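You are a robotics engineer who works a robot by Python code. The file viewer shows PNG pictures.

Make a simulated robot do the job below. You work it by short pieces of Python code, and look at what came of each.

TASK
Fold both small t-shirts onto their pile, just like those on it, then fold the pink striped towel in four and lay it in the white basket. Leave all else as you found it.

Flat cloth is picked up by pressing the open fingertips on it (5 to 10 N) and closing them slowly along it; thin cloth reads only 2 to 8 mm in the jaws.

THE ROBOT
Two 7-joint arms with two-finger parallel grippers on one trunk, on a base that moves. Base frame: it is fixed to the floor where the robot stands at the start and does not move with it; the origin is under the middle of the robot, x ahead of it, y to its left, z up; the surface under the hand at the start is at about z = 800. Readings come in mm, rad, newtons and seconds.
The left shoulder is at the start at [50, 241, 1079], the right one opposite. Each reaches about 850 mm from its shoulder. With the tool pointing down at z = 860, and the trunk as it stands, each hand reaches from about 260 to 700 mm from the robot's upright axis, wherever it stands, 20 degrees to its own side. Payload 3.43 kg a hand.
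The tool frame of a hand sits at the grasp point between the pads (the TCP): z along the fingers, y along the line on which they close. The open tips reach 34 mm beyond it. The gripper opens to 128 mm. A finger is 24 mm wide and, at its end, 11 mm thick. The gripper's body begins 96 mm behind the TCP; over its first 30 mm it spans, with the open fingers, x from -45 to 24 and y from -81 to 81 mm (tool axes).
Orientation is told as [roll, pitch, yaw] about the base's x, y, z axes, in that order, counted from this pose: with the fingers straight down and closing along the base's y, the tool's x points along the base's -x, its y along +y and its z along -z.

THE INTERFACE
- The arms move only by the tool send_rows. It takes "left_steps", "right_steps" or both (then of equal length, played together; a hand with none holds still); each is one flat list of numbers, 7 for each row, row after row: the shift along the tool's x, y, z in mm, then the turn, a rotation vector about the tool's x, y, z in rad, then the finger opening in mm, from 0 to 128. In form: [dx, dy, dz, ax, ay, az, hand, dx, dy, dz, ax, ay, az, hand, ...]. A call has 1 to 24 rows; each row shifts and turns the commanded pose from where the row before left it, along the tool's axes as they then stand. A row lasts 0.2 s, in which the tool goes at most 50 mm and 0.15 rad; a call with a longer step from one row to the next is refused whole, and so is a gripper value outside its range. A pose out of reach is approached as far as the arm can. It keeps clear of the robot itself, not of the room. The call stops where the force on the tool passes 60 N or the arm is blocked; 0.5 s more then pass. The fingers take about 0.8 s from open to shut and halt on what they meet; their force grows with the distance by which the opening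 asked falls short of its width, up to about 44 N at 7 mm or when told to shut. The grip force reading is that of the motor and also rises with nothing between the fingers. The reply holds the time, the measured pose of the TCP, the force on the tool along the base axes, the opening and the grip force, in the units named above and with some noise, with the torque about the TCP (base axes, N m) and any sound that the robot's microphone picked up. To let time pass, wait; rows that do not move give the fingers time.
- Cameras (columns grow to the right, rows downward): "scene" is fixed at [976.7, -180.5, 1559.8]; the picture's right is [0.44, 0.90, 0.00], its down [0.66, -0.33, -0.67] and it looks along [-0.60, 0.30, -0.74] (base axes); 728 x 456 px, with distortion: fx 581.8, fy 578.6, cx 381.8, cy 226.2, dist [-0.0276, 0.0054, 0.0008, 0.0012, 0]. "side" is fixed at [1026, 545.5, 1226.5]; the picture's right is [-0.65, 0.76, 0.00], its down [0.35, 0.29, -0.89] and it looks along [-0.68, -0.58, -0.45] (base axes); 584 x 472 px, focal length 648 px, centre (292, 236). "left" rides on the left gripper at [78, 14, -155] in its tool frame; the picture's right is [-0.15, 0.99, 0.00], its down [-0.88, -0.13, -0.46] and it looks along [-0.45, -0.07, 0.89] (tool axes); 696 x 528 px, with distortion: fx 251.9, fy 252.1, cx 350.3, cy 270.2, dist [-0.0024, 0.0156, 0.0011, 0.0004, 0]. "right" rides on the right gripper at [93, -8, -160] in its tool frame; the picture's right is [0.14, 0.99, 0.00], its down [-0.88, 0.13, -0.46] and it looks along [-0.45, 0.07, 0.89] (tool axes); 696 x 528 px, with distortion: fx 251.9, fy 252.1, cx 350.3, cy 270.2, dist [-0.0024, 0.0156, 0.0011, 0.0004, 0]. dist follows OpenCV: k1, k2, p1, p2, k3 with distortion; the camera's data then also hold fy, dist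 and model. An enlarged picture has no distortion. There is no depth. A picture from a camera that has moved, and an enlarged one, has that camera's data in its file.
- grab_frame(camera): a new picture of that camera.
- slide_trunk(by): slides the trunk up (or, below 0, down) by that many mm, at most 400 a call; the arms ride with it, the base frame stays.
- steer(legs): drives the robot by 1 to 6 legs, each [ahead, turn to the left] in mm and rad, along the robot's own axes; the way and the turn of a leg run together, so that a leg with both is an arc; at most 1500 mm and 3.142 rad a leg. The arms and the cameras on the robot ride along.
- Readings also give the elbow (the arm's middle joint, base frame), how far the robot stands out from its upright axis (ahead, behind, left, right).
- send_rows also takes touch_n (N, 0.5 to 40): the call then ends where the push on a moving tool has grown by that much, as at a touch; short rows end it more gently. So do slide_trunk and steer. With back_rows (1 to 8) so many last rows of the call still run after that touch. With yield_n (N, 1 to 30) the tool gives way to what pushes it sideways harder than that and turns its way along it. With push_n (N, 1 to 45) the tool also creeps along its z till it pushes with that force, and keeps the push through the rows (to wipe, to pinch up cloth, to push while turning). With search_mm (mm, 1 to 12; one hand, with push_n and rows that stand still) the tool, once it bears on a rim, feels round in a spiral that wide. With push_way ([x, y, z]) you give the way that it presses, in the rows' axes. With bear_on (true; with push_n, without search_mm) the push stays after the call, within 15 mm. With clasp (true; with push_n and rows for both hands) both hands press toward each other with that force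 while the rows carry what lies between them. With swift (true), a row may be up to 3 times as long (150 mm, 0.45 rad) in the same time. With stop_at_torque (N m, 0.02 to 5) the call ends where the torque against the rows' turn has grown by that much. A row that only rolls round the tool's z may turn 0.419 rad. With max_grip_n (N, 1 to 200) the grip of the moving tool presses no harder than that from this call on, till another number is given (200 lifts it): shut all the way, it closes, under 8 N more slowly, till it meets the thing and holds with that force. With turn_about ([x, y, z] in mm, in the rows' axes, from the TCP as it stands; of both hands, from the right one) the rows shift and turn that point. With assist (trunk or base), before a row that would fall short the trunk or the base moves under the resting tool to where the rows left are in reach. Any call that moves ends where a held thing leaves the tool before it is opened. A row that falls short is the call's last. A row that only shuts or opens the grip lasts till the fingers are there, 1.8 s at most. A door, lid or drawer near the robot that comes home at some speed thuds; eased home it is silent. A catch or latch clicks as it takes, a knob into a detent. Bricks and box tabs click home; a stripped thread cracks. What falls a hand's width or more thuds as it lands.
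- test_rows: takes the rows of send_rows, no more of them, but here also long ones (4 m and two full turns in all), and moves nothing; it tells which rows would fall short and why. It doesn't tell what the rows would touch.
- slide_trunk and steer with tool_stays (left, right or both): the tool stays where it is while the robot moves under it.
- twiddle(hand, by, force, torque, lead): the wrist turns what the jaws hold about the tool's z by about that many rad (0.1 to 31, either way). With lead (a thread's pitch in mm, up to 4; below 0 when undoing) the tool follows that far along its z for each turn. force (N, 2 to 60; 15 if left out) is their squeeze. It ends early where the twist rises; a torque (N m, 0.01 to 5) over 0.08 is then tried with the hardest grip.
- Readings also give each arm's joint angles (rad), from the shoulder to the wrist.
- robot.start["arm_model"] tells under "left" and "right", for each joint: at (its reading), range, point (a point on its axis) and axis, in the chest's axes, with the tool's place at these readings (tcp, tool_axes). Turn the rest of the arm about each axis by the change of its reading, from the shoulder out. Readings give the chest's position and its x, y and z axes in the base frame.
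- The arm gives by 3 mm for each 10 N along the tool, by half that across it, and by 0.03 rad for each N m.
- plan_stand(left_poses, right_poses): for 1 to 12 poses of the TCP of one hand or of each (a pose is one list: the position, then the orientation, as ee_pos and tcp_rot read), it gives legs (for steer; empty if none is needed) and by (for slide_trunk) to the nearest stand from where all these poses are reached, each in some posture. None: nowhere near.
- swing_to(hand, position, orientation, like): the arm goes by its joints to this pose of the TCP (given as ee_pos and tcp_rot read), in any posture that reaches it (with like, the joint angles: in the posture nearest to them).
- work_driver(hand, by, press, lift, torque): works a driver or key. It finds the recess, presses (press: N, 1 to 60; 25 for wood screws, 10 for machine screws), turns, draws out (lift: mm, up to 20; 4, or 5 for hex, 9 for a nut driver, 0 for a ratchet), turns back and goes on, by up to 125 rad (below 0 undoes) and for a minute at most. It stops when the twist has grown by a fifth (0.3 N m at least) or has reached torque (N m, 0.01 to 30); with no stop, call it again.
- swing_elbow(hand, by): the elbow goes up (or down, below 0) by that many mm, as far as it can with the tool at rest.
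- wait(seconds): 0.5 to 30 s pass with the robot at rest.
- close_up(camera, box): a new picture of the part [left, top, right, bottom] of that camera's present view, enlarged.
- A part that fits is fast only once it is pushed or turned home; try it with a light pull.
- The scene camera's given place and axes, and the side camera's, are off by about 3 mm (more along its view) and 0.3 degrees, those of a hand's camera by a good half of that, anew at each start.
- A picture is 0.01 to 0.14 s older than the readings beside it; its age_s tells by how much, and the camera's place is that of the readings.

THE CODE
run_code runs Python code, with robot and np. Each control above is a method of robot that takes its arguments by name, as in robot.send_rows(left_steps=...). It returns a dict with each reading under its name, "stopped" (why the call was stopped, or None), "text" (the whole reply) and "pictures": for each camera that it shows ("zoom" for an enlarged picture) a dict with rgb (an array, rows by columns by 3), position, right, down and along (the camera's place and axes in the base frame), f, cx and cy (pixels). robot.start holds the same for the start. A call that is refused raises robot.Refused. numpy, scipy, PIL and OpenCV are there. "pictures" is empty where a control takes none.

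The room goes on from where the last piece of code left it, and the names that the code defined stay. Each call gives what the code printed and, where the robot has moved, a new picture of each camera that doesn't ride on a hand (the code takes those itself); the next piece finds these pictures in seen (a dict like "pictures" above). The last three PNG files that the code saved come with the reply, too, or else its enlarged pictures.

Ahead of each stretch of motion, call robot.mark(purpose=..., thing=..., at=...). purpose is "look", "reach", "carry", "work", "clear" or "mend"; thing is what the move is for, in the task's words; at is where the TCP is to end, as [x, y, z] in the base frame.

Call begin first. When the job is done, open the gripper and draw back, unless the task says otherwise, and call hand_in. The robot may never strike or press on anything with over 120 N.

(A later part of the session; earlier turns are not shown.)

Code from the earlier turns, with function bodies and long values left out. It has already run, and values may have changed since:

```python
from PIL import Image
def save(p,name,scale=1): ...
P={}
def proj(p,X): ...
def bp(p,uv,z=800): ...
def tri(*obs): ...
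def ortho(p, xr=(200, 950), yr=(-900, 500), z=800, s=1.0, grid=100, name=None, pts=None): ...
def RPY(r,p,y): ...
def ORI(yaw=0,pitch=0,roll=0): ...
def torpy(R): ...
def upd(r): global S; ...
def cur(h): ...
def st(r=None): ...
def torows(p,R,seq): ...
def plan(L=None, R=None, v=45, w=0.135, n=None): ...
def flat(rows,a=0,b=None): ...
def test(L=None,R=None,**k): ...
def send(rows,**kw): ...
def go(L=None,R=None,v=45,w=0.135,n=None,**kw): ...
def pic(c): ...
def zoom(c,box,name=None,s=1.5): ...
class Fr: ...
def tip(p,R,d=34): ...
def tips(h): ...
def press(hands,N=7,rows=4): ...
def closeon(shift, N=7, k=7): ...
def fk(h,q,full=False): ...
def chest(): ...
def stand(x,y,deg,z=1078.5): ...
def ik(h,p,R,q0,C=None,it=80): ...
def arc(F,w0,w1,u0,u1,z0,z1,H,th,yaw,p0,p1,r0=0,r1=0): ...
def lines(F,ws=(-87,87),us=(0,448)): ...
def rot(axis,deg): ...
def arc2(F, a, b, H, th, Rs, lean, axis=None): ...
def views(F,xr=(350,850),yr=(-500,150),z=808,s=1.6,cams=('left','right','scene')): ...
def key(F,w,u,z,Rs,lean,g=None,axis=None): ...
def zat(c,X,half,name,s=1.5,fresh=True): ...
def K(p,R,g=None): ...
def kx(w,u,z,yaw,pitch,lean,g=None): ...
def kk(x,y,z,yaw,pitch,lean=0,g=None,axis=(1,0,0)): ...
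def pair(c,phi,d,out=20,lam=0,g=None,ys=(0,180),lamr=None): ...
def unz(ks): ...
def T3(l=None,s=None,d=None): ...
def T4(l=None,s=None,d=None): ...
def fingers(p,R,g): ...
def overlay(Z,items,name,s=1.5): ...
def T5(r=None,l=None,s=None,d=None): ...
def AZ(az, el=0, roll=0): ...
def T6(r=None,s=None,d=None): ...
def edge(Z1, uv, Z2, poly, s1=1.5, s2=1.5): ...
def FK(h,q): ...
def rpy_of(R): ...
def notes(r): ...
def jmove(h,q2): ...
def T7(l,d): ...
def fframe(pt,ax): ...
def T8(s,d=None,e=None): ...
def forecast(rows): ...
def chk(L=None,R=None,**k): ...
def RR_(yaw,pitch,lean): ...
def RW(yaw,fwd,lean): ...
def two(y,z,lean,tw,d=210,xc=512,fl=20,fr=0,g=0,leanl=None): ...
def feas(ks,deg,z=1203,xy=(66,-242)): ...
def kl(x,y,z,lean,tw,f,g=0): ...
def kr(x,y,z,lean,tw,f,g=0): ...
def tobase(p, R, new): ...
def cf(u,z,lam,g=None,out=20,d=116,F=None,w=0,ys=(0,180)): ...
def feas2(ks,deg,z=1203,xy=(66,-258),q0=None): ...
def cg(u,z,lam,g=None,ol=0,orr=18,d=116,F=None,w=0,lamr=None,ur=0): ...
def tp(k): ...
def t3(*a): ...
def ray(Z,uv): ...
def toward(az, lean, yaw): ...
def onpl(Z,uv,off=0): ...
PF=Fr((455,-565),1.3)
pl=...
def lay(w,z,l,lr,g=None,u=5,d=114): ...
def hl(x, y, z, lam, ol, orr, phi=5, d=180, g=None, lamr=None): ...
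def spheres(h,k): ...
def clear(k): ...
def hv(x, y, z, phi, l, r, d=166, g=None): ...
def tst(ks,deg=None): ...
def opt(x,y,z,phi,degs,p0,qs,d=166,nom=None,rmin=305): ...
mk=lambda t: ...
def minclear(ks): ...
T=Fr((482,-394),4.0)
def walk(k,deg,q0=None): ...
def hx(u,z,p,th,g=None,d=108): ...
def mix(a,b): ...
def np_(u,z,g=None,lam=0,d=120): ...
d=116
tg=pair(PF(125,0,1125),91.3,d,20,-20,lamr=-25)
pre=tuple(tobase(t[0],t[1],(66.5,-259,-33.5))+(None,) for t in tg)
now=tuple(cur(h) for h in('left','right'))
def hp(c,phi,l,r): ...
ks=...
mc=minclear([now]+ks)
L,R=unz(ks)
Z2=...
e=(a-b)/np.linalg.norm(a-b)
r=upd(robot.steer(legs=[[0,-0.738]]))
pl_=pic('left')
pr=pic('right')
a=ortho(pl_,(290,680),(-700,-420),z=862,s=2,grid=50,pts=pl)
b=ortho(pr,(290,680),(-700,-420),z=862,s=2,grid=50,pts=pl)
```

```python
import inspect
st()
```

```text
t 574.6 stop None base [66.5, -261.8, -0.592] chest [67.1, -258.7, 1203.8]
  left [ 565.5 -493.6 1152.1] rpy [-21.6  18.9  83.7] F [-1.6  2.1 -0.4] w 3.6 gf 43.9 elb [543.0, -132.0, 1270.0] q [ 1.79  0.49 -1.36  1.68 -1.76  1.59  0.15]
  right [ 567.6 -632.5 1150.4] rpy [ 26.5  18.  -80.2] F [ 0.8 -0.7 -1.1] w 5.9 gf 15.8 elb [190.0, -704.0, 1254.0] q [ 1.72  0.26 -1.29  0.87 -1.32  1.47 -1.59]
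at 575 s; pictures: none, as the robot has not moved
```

```python
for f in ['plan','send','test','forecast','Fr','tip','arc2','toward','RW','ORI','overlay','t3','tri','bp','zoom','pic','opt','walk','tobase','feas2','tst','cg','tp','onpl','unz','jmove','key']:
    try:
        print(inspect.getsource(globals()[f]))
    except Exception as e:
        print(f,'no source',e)
save(pic('side')['rgb'],'s.png') if False else None
Image.fromarray(pic('scene')['rgb']).save('sc.png')
Image.fromarray(pic('side')['rgb']).save('si.png')
Image.fromarray(pic('left')['rgb']).save('l.png')
```

```text
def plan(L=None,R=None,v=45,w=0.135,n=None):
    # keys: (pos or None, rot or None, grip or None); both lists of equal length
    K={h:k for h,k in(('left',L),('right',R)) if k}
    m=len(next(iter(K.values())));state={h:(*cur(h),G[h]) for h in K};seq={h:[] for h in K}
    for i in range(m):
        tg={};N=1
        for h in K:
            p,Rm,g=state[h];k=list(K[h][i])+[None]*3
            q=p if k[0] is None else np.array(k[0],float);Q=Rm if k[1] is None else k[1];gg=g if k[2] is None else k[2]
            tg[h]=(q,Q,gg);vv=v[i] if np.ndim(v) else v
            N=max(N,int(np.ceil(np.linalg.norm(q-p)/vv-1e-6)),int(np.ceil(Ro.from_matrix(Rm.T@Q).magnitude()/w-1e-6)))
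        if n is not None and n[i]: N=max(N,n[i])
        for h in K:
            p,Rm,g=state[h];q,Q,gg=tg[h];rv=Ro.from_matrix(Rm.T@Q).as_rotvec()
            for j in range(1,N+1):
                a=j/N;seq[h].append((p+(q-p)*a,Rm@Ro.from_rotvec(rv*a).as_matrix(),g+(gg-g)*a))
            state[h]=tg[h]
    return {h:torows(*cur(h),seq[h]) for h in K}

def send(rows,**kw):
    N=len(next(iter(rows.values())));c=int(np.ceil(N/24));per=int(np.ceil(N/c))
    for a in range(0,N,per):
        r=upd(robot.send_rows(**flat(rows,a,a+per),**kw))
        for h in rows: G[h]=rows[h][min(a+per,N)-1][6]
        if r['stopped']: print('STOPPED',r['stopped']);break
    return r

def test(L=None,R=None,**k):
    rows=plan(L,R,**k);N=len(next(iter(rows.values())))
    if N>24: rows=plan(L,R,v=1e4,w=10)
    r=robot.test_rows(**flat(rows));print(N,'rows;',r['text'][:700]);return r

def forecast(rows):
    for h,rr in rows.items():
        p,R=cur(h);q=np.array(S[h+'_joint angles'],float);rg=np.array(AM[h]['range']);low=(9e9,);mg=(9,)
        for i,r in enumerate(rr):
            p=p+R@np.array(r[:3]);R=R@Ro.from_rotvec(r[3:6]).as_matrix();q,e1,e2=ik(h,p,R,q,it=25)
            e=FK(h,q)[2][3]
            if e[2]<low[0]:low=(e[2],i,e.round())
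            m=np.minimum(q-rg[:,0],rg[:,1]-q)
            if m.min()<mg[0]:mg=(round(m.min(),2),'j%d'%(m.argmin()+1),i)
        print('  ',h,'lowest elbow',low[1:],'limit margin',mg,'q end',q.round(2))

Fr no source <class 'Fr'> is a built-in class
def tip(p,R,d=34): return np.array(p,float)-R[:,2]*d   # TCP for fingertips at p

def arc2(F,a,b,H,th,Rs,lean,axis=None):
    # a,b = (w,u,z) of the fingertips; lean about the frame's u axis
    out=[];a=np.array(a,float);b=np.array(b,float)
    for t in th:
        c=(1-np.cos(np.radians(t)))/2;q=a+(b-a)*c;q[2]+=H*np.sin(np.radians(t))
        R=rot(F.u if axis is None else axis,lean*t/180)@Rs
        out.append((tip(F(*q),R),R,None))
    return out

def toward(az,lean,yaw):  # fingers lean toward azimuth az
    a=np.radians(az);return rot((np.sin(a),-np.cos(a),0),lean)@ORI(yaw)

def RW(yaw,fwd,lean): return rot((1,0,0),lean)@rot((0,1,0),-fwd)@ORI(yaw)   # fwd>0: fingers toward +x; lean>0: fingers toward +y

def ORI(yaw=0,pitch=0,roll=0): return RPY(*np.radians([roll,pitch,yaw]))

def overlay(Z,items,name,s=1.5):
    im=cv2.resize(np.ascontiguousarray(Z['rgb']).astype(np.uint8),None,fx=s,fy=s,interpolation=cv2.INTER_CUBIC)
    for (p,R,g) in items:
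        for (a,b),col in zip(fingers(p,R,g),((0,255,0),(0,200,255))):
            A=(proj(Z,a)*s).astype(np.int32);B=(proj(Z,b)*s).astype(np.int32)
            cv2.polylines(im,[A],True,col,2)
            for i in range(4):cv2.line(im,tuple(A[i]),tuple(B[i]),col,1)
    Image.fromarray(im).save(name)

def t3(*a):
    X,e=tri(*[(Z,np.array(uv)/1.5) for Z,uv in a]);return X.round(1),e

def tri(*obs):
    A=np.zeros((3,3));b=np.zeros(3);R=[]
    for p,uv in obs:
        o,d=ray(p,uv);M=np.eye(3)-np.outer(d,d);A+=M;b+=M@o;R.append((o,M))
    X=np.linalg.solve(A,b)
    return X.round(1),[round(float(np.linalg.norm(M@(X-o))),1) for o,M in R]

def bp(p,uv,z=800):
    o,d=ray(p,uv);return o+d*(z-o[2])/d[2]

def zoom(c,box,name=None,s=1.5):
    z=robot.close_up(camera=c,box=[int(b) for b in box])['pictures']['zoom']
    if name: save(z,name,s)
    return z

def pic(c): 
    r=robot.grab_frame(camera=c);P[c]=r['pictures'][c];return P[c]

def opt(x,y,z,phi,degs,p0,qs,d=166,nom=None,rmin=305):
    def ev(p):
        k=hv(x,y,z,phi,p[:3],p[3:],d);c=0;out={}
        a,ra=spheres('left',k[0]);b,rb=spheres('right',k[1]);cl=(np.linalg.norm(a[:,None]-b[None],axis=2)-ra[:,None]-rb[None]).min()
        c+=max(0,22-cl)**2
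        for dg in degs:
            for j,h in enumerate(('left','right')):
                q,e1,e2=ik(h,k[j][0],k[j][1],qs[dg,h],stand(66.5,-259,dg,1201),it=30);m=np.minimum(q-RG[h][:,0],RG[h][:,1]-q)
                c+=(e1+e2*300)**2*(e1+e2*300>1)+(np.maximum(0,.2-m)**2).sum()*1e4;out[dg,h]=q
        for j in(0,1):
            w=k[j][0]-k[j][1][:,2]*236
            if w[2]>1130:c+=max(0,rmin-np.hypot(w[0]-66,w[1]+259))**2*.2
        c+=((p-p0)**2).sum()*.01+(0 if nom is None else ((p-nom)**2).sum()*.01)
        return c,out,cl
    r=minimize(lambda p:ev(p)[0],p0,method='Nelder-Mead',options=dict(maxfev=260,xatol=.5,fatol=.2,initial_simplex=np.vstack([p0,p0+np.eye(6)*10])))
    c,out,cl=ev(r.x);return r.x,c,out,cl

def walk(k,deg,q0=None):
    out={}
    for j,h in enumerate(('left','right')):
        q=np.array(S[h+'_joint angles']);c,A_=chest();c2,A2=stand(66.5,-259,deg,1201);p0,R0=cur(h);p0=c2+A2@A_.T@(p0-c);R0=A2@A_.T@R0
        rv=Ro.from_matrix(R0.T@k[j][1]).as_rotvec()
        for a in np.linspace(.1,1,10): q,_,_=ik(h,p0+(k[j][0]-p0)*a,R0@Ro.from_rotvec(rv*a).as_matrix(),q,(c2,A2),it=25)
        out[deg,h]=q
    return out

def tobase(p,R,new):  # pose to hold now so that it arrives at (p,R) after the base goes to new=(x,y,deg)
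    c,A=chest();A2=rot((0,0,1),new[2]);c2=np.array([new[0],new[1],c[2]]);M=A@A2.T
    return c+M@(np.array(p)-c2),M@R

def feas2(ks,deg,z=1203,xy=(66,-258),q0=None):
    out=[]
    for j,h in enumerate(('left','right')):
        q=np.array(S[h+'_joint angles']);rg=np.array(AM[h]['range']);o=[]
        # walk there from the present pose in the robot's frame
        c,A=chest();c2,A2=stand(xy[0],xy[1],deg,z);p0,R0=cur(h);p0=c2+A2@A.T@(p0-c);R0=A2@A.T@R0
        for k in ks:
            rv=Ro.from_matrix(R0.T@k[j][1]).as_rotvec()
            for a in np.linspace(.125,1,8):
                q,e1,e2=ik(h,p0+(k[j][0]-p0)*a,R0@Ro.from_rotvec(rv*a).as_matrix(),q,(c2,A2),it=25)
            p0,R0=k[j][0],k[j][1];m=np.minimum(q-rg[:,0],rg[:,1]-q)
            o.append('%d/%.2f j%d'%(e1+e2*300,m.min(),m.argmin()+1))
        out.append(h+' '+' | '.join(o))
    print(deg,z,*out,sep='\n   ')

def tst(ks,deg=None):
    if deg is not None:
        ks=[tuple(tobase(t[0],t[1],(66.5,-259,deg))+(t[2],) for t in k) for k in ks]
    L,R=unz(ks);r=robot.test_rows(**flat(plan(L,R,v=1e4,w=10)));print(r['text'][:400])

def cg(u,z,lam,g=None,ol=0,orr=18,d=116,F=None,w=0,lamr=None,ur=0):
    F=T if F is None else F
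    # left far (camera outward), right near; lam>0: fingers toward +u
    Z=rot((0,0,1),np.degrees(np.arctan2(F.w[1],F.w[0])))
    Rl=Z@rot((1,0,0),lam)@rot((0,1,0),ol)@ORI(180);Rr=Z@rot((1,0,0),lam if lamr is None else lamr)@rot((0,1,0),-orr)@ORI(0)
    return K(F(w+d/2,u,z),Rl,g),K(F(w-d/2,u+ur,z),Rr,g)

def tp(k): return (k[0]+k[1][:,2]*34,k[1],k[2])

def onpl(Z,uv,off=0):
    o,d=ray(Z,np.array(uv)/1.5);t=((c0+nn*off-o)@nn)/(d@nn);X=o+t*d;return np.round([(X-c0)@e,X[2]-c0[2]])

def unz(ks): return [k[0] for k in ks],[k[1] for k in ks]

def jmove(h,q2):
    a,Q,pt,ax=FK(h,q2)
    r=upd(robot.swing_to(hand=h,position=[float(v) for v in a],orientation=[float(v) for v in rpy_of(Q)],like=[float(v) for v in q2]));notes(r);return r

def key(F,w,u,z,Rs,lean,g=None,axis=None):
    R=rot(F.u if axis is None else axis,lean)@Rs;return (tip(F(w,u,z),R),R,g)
at 576 s; pictures: sc.png, si.png, l.png
```

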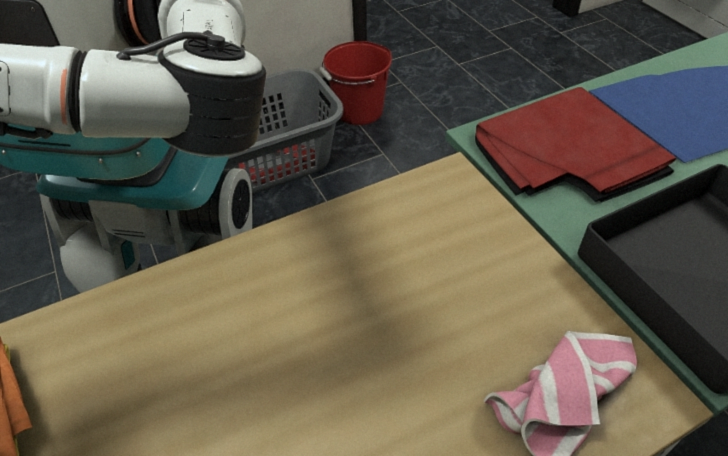

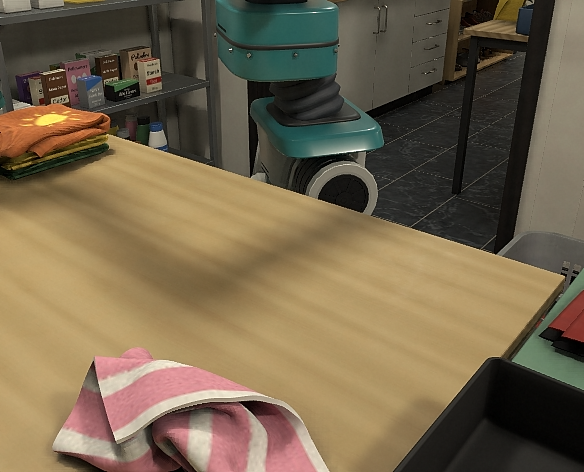

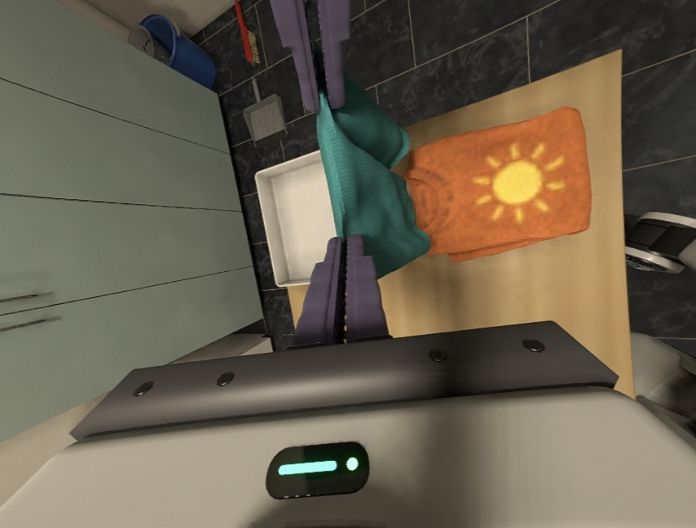

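```python
path=[(150,1094,-28,-35,7),(120,1050,-26,-32,7),(74,1024,-22,-28,6),(17,996,-20,-25,5),(-36,950,-16,-27,4),(-66,920,-14,-29,3),(-83,903,-18,-34,3)]
ks=[lay(w,z,l,lr,u=u,d=116) for w,z,l,lr,u in path]
L,R=unz(ks)
print(minclear([(cur('left'),cur('right'))]+ks))
print(chk(L,R,v=26))
print(tips('left'),tips('right'))
```

```text
[22.0, 23.0, 23.0, 23.0, 23.0, 29.0, 36.0]
17 rows; every row is in reach
   left lowest elbow (16, array([ 519., -221., 1160.])) limit margin (np.float64(0.41), 'j4', 15) q end [ 1.44  0.2  -1.67  2.1  -2.21  1.57  0.91]
   right lowest elbow (16, array([ -56., -791., 1147.])) limit margin (np.float64(0.49), 'j4', 16) q end [ 1.17  1.11 -1.4   2.02 -1.57  0.83 -1.49]
True
[ 576.81867976 -505.15356654 1122.19343569] [ 580.96763325 -620.65986246 1121.46701667]
at 576 s; pictures: scene, side
```

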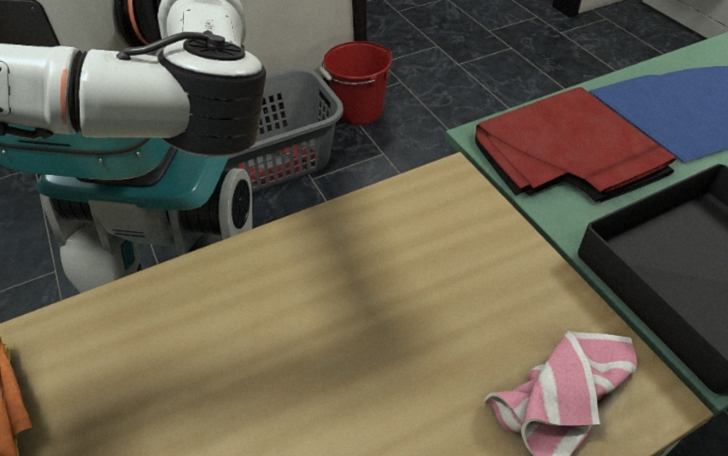

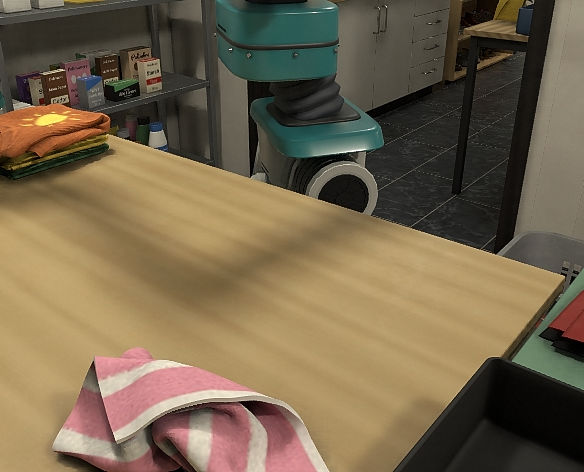

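```python
path=[(140,1084,-27,-34,7),(121,1050,-26,-32,7),(74,1024,-22,-28,6),(17,996,-20,-25,5)]
ks=[lay(w,z,l,lr,u=u,d=116) for w,z,l,lr,u in path]
L,R=unz(ks)
robot.mark(purpose='carry',thing='teal t-shirt onto the pile',at=[float(v) for v in PF(-90,3,895)])
r=go(L,R,v=24);notes(r);st()
for c in('left','right'):
    p=pic(c);Image.fromarray(p['rgb']).resize((1044,792)).save(c+'.png')
zoom('side',[0,40,150,190],'sz.png',1.2)
```

```text
! left joints allow a turn about the tool's z of: [3.665, -2.618]
  ! right joints allow a turn about the tool's z of: [4.887, -1.571]
  ! stops so far: 2
t 578.5 stop None base [66.4, -261.9, -0.594] chest [66.7, -259.1, 1203.8]
  left [ 459.1 -490.8 1025.5] rpy [-21.3  18.7  84.2] F [ 1.   2.2 -0.1] w 3.3 gf 43.7 elb [544.0, -160.0, 1212.0] q [ 1.59  0.42 -1.49  2.04 -2.    1.56  0.59]
  right [ 459.  -629.6 1024.6] rpy [ 26.5  18.3 -80. ] F [-0.2  0.2 -0.1] w 5.9 gf 15.8 elb [77.0, -779.0, 1179.0] q [ 1.45  0.7  -1.34  1.6  -1.42  1.23 -1.4 ]
at 579 s; pictures: scene, side, left.png, right.png, sz.png
```

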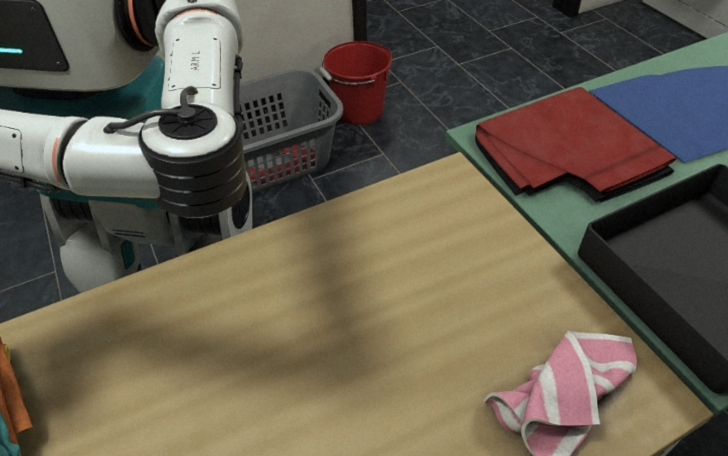

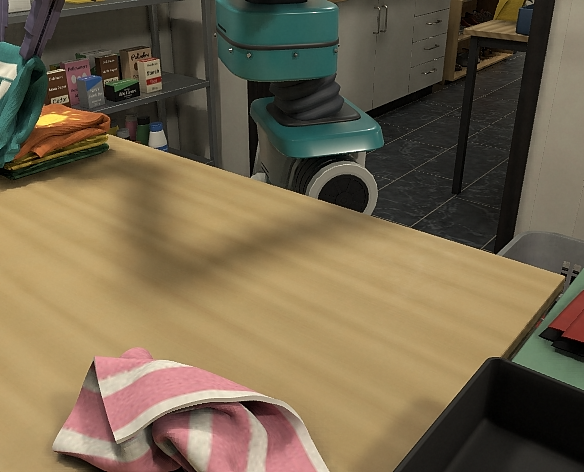

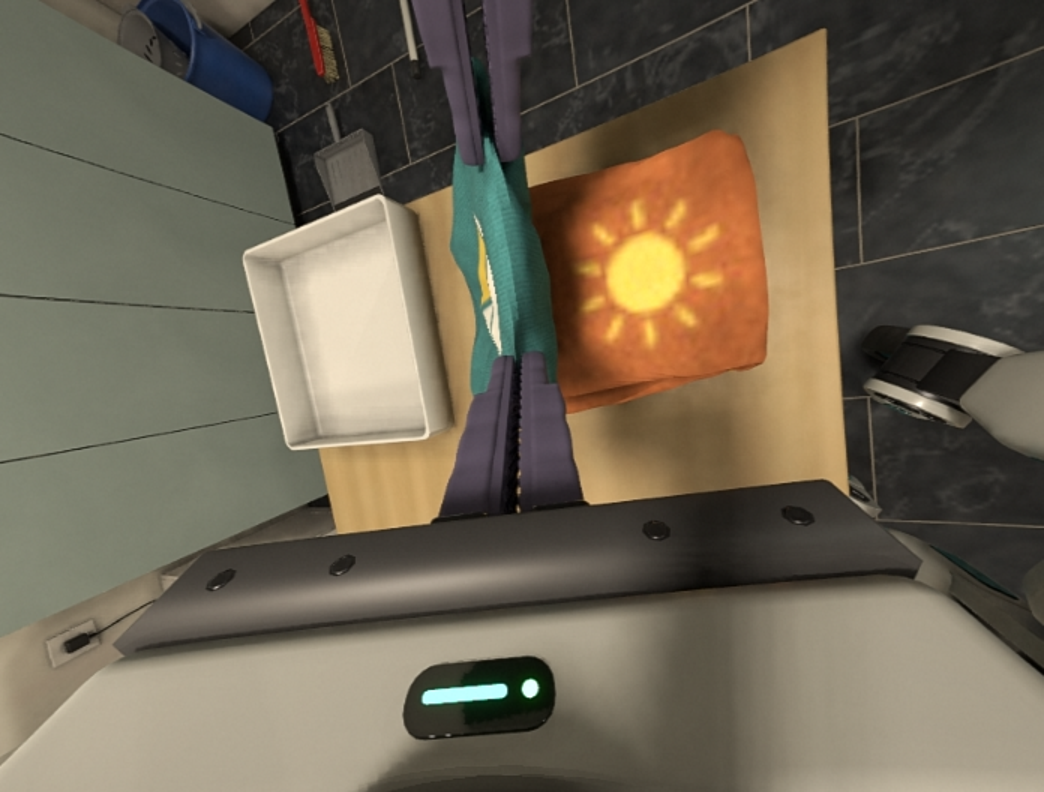

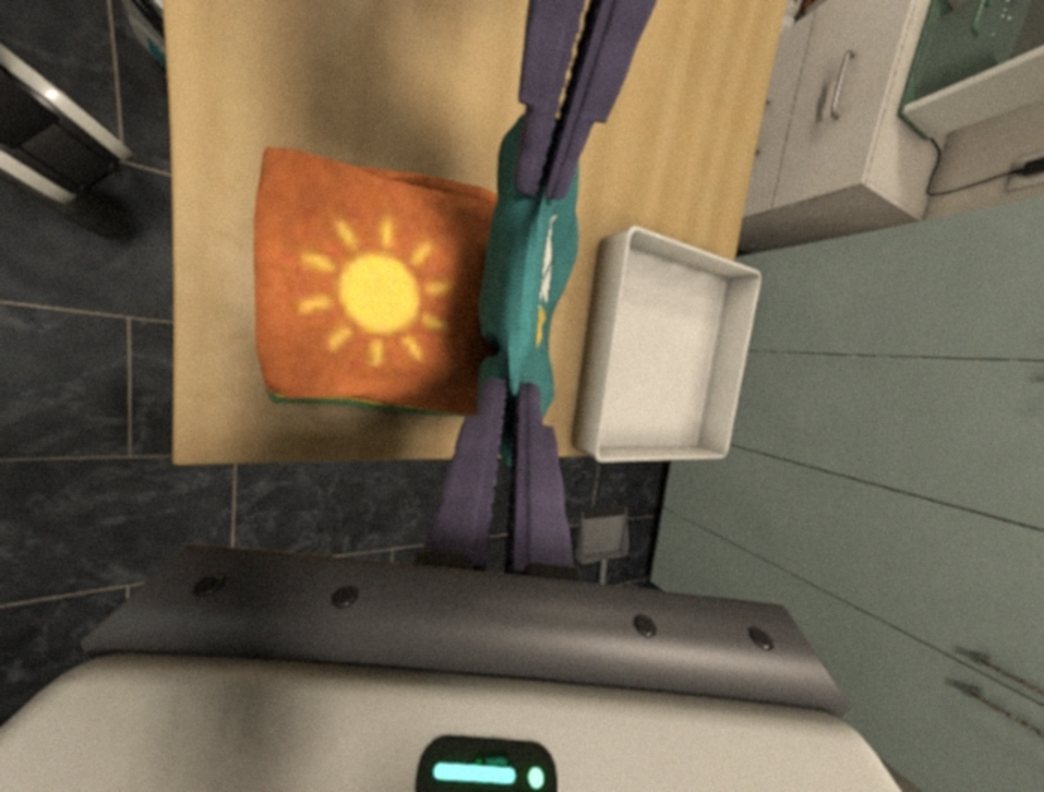

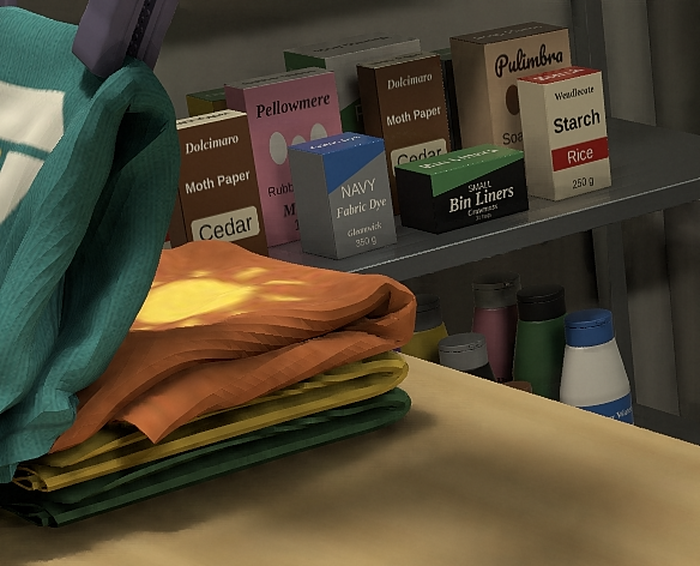

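```python
a=ortho(pic('left'),(290,680),(-720,-400),z=855,s=1.6,pts=pl);b=ortho(pic('right'),(290,680),(-720,-400),z=855,s=1.6,pts=pl)
Image.fromarray(np.hstack([a,b])).save('o.png')
Zs=zoom('scene',[0,330,100,456],'sz2.png',1.2)
Zi=zoom('side',[0,110,90,190],'sz.png',1.5)
```

```text
at 579 s; pictures: o.png, sz2.png, sz.png
```

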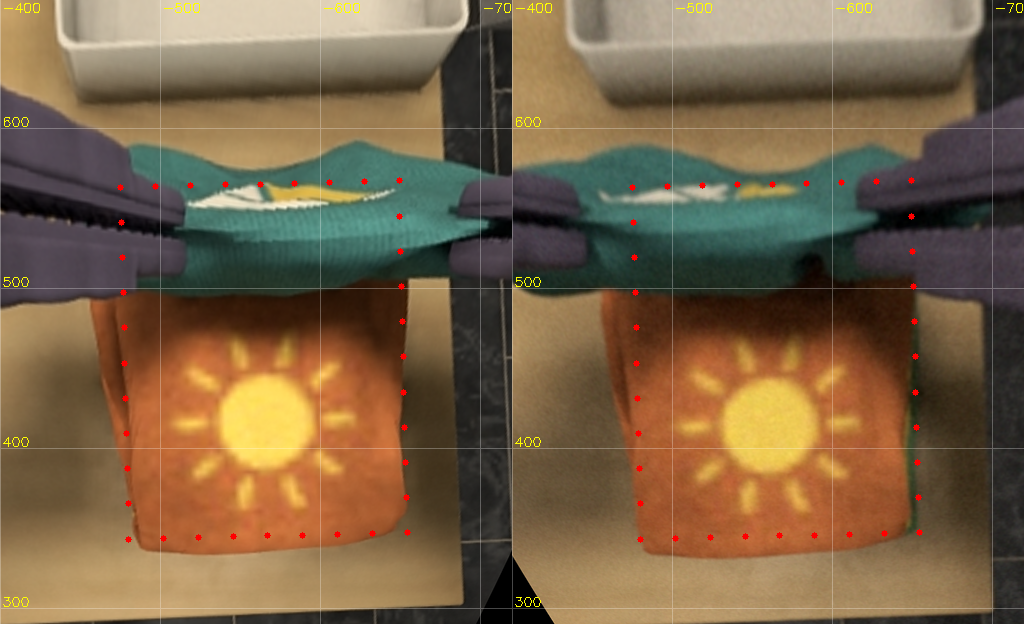

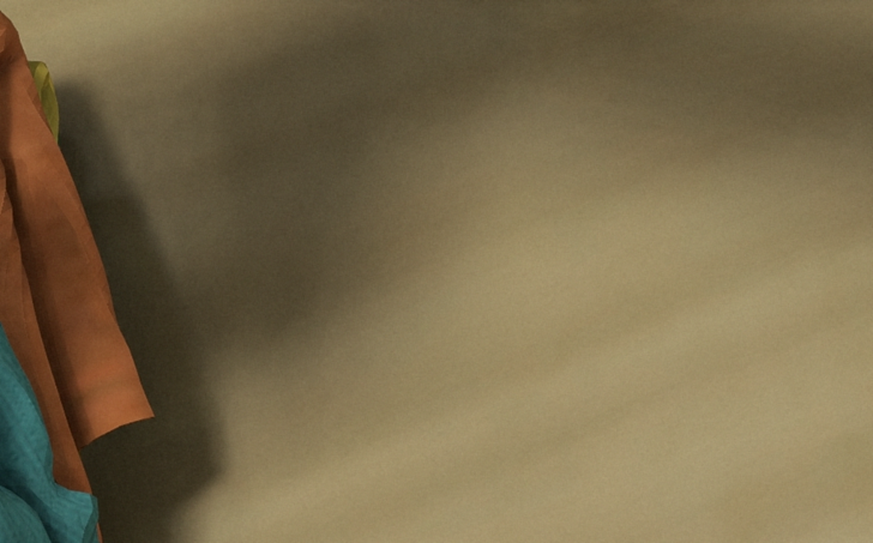

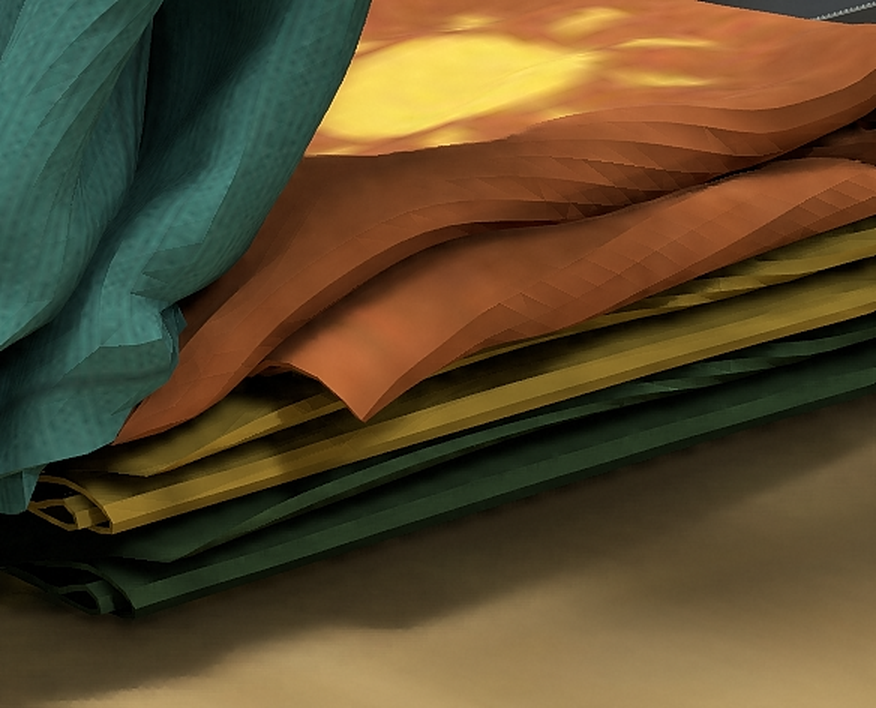

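```python
path=[(-36,960,-16,-27,4),(-66,928,-14,-29,3),(-82,908,-18,-34,3)]
ks=[lay(w,z,l,lr,u=u,d=116) for w,z,l,lr,u in path]
L,R=unz(ks)
if chk(L,R,v=20):
    r=go(L,R,v=20);st()
a=ortho(pic('left'),(290,680),(-720,-400),z=870,s=1.6,pts=pl);b=ortho(pic('right'),(290,680),(-720,-400),z=870,s=1.6,pts=pl)
Image.fromarray(np.hstack([a,b])).save('o.png')
Zi=zoom('side',[0,50,150,190],'sz.png',1.5)
Image.fromarray(P['left']['rgb']).resize((1044,792)).save('l.png')
```

```text
9 rows; every row is in reach
   left lowest elbow (8, array([ 520., -220., 1161.])) limit margin (np.float64(0.41), 'j4', 8) q end [ 1.44  0.2  -1.65  2.11 -2.2   1.59  0.9 ]
   right lowest elbow (8, array([ -56., -791., 1146.])) limit margin (np.float64(0.49), 'j4', 8) q end [ 1.17  1.11 -1.38  2.02 -1.57  0.85 -1.48]
t 581.2 stop None base [66.4, -261.9, -0.594] chest [66.8, -259.1, 1207.8]
  left [ 361.2 -494.4  938.7] rpy [-18.9  19.2  84.9] F [-0.2  2.8  1.5] w 3.3 gf 44.1 elb [520.0, -219.0, 1162.0] q [ 1.43  0.21 -1.66  2.11 -2.22  1.58  0.9 ]
  right [ 356.4 -634.1  935.2] rpy [ 35.5  16.3 -77.3] F [ 1.2 -0.1  2.3] w 5.9 gf 16.0 elb [-56.0, -791.0, 1148.0] q [ 1.16  1.11 -1.37  2.02 -1.58  0.85 -1.48]
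at 582 s; pictures: scene, side, o.png, sz.png, l.png
```

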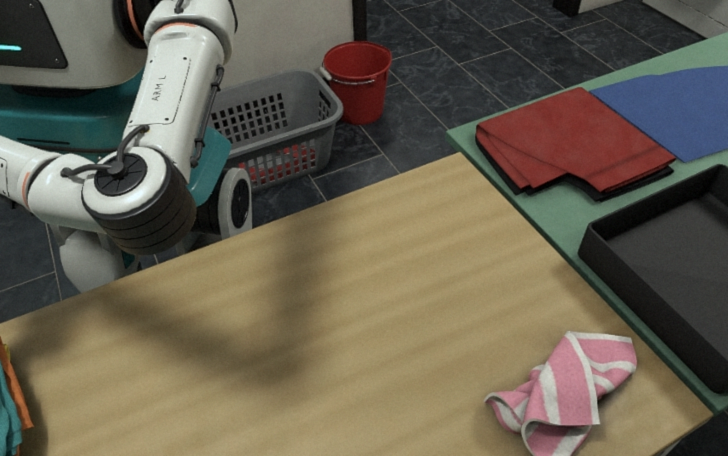

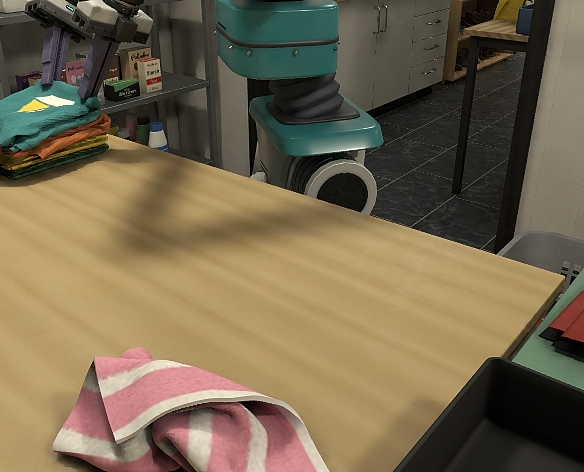

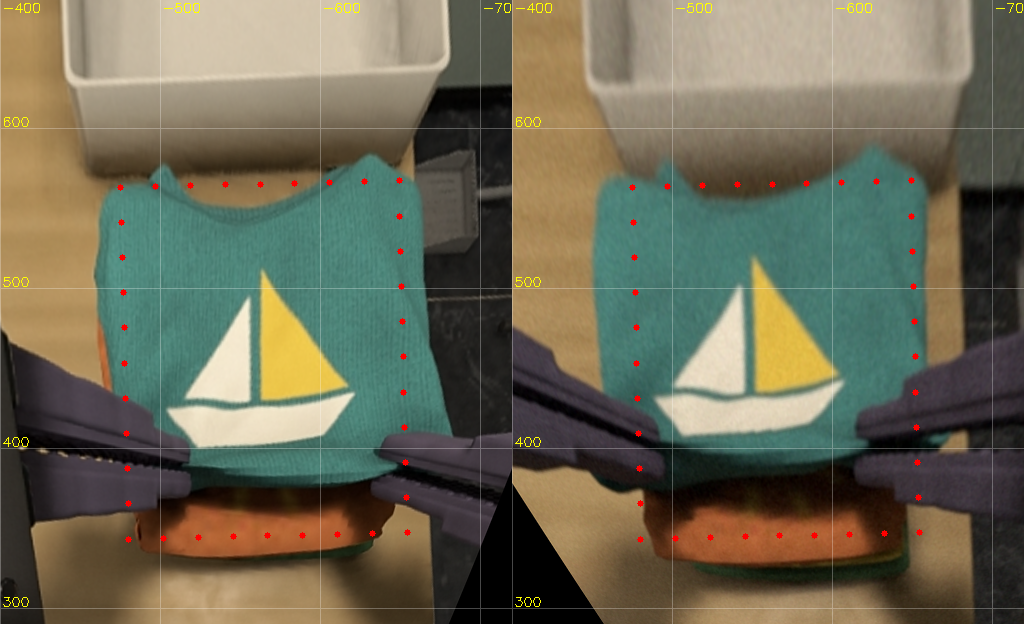

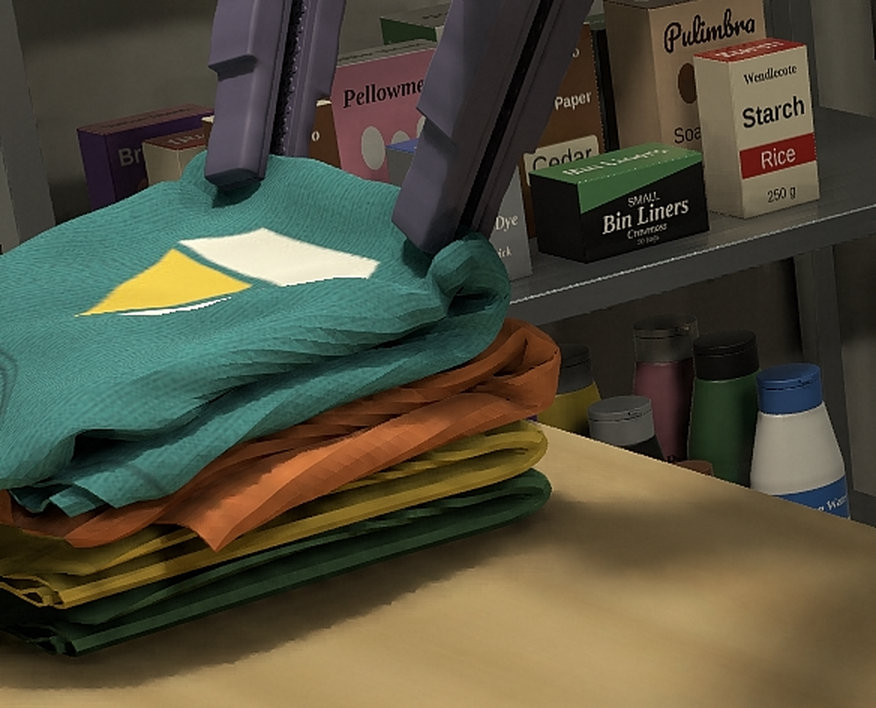

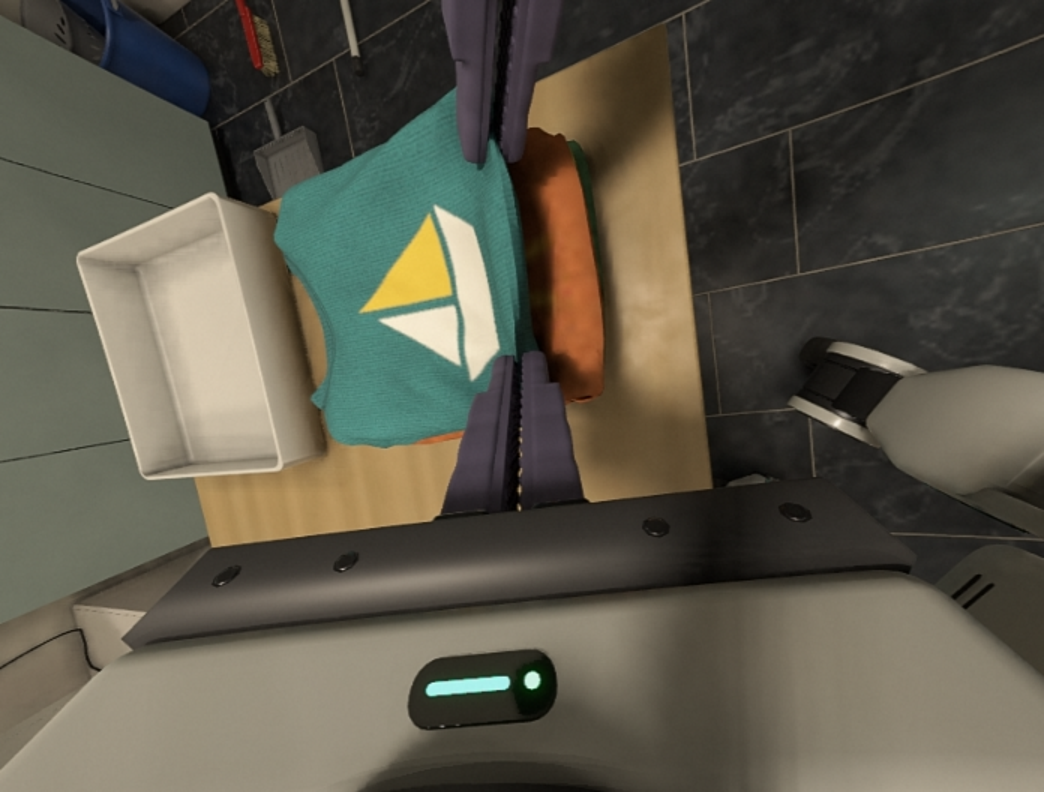

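```python
ks=[lay(-94,896,-22,-40,u=2,d=116)]
L,R=unz(ks)
ks2=[lay(-97,895,-22,-40,30,u=2,d=116),lay(-117,897,-18,-34,30,u=2,d=116),lay(-119,926,-14,-28,30,u=2,d=116),lay(-60,1010,-8,-12,30,u=2,d=150)]
print(minclear(ks+ks2))
L,R=unz(ks+ks2)
if chk(L,R,v=40,n=[2,3,2,2,0]):
    L,R=unz(ks);r=go(L,R,v=20,n=[2])
    robot.mark(purpose='clear',thing='teal t-shirt',at=[float(v) for v in PF(-60,2,1040)])
    L,R=unz(ks2);r=go(L,R,v=40,n=[3,2,2,0]);st()
a=ortho(pic('left'),(290,680),(-720,-400),z=885,s=1.6,pts=pl);b=ortho(pic('right'),(290,680),(-720,-400),z=885,s=1.6,pts=pl)
Image.fromarray(np.hstack([a,b])).save('o.png')
Zi=zoom('side',[0,50,150,190],'sz.png',1.5)
Image.fromarray(P['left']['rgb']).resize((1044,792)).save('l.png')
```

```text
[42.0, 38.0, 34.0, 34.0]
12 rows; every row is in reach
   left lowest elbow (6, array([ 503., -246., 1151.])) limit margin (np.float64(0.36), 'j6', 3) q end [ 1.53  0.38 -1.35  2.11 -1.83  1.6   0.71]
   right lowest elbow (1, array([ -86., -786., 1147.])) limit margin (np.float64(0.41), 'j4', 6) q end [ 1.5   0.77 -1.31  1.63 -1.32  1.5  -1.36]
t 585.8 stop None base [66.5, -261.9, -0.594] chest [66.8, -259.0, 1205.5]
  left [ 388.  -477.  1041.7] rpy [-8.5 20.  88.2] F [-0.6  1.4 -0.6] w 30.4 gf 0.0 elb [542.0, -169.0, 1198.0] q [ 1.53  0.39 -1.34  2.12 -1.83  1.61  0.71]
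  right [ 390.8 -651.1 1041.1] rpy [ 12.7  19.9 -84.2] F [ 0.1 -0.9 -0.9] w 30.0 gf 0.0 elb [57.0, -786.0, 1197.0] q [ 1.52  0.77 -1.33  1.62 -1.3   1.5  -1.37]
at 586 s; pictures: scene, side, o.png, sz.png, l.png
```

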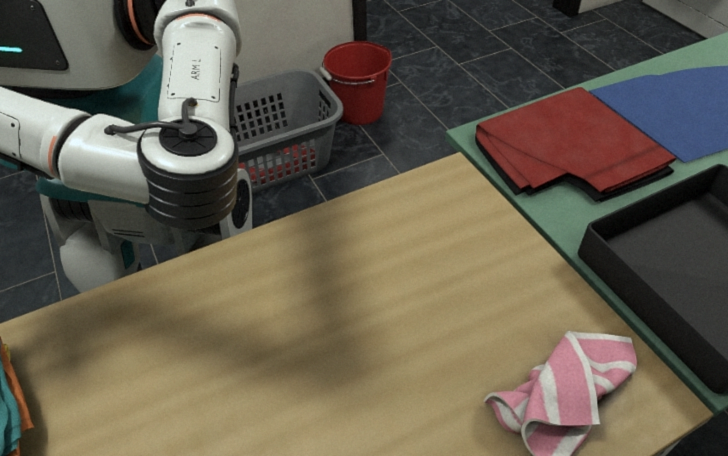

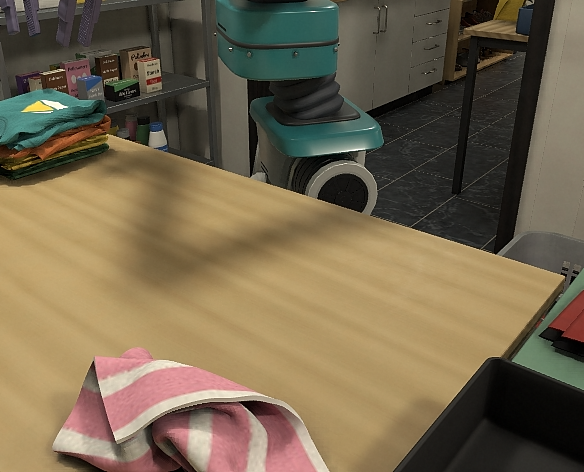

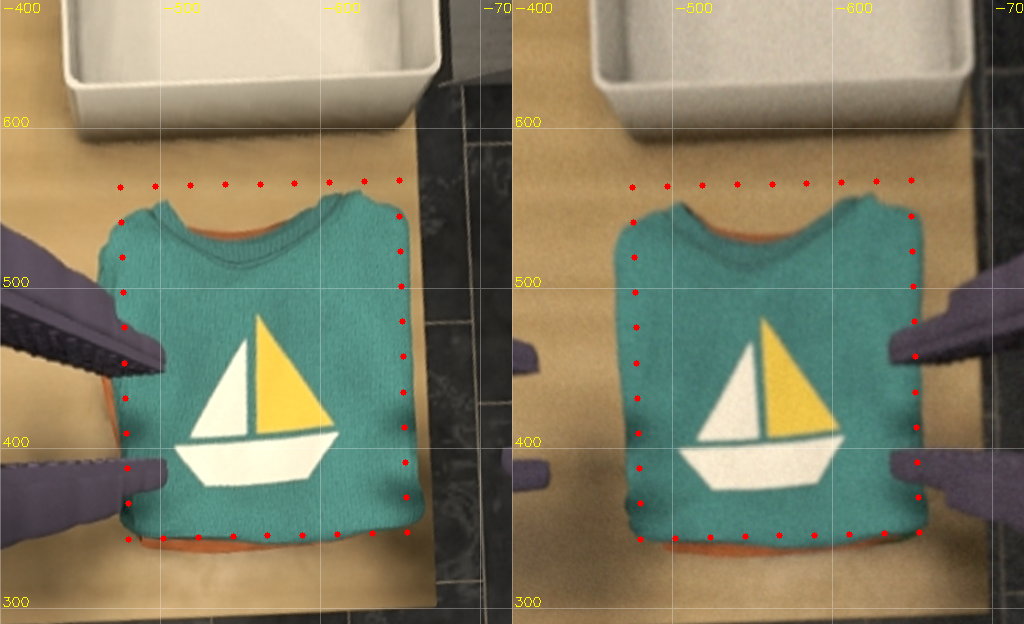

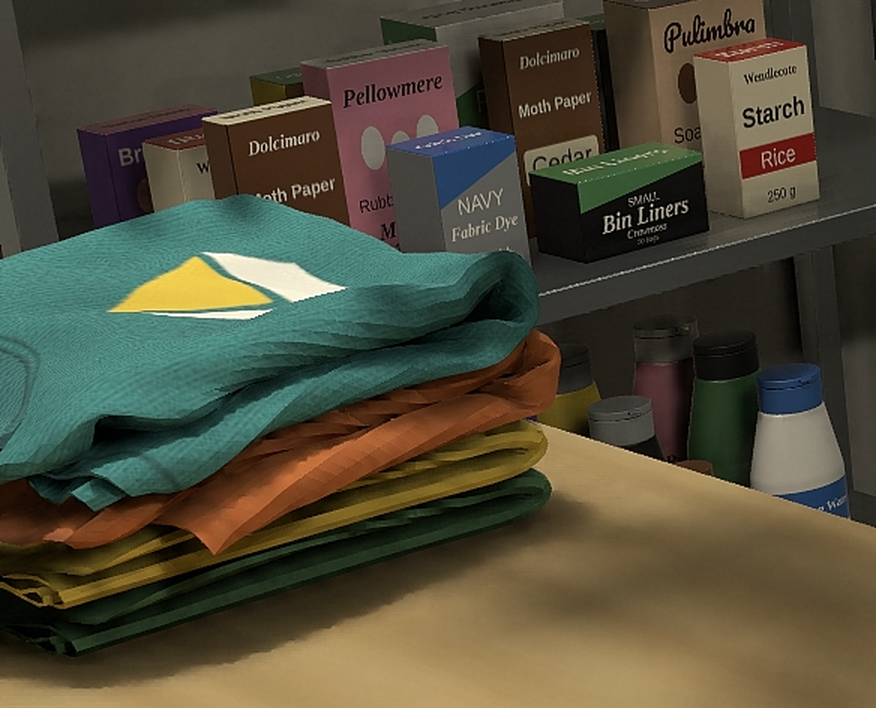

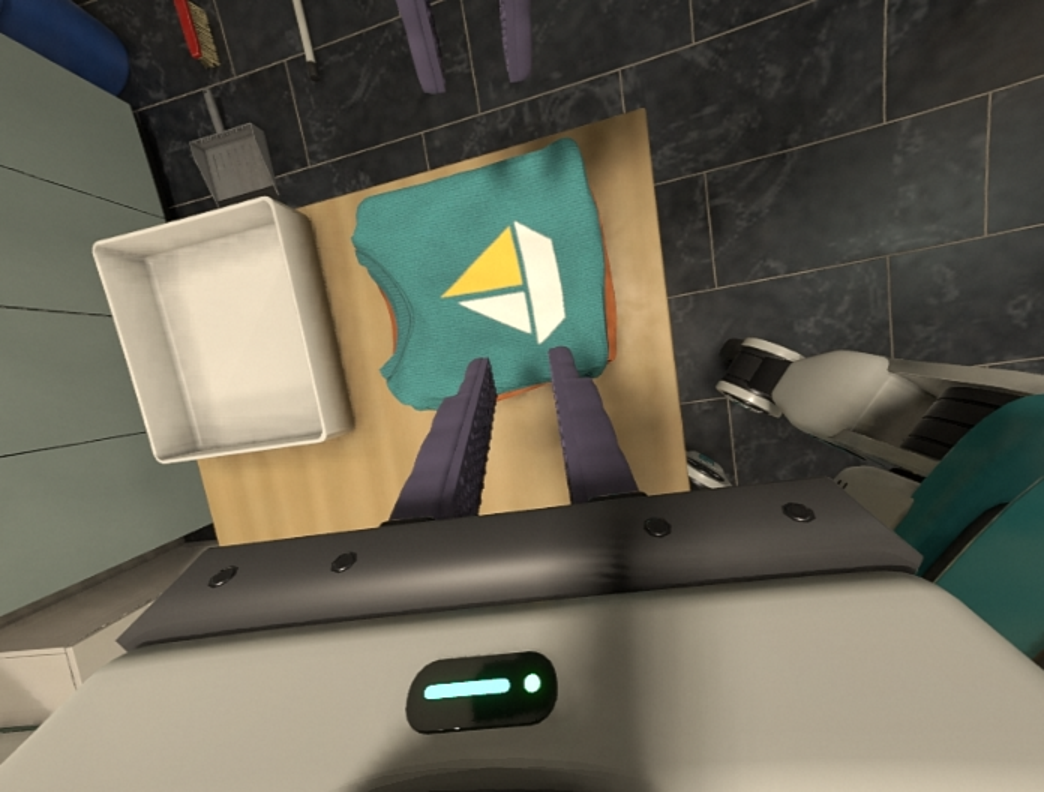

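```python
PLb=pic('left');PRb=pic('right')
for z in (860,875):
    a=ortho(PLb,(590,930),(-730,-390),z=z,s=1.5,grid=50);b=ortho(PRb,(590,930),(-730,-390),z=z,s=1.5,grid=50)
    Image.fromarray(np.hstack([a,b])).save('b%d.png'%z)
Image.fromarray(PRb['rgb']).resize((1044,792)).save('r.png')
```

```text
at 586 s; pictures: b860.png, b875.png, r.png
```

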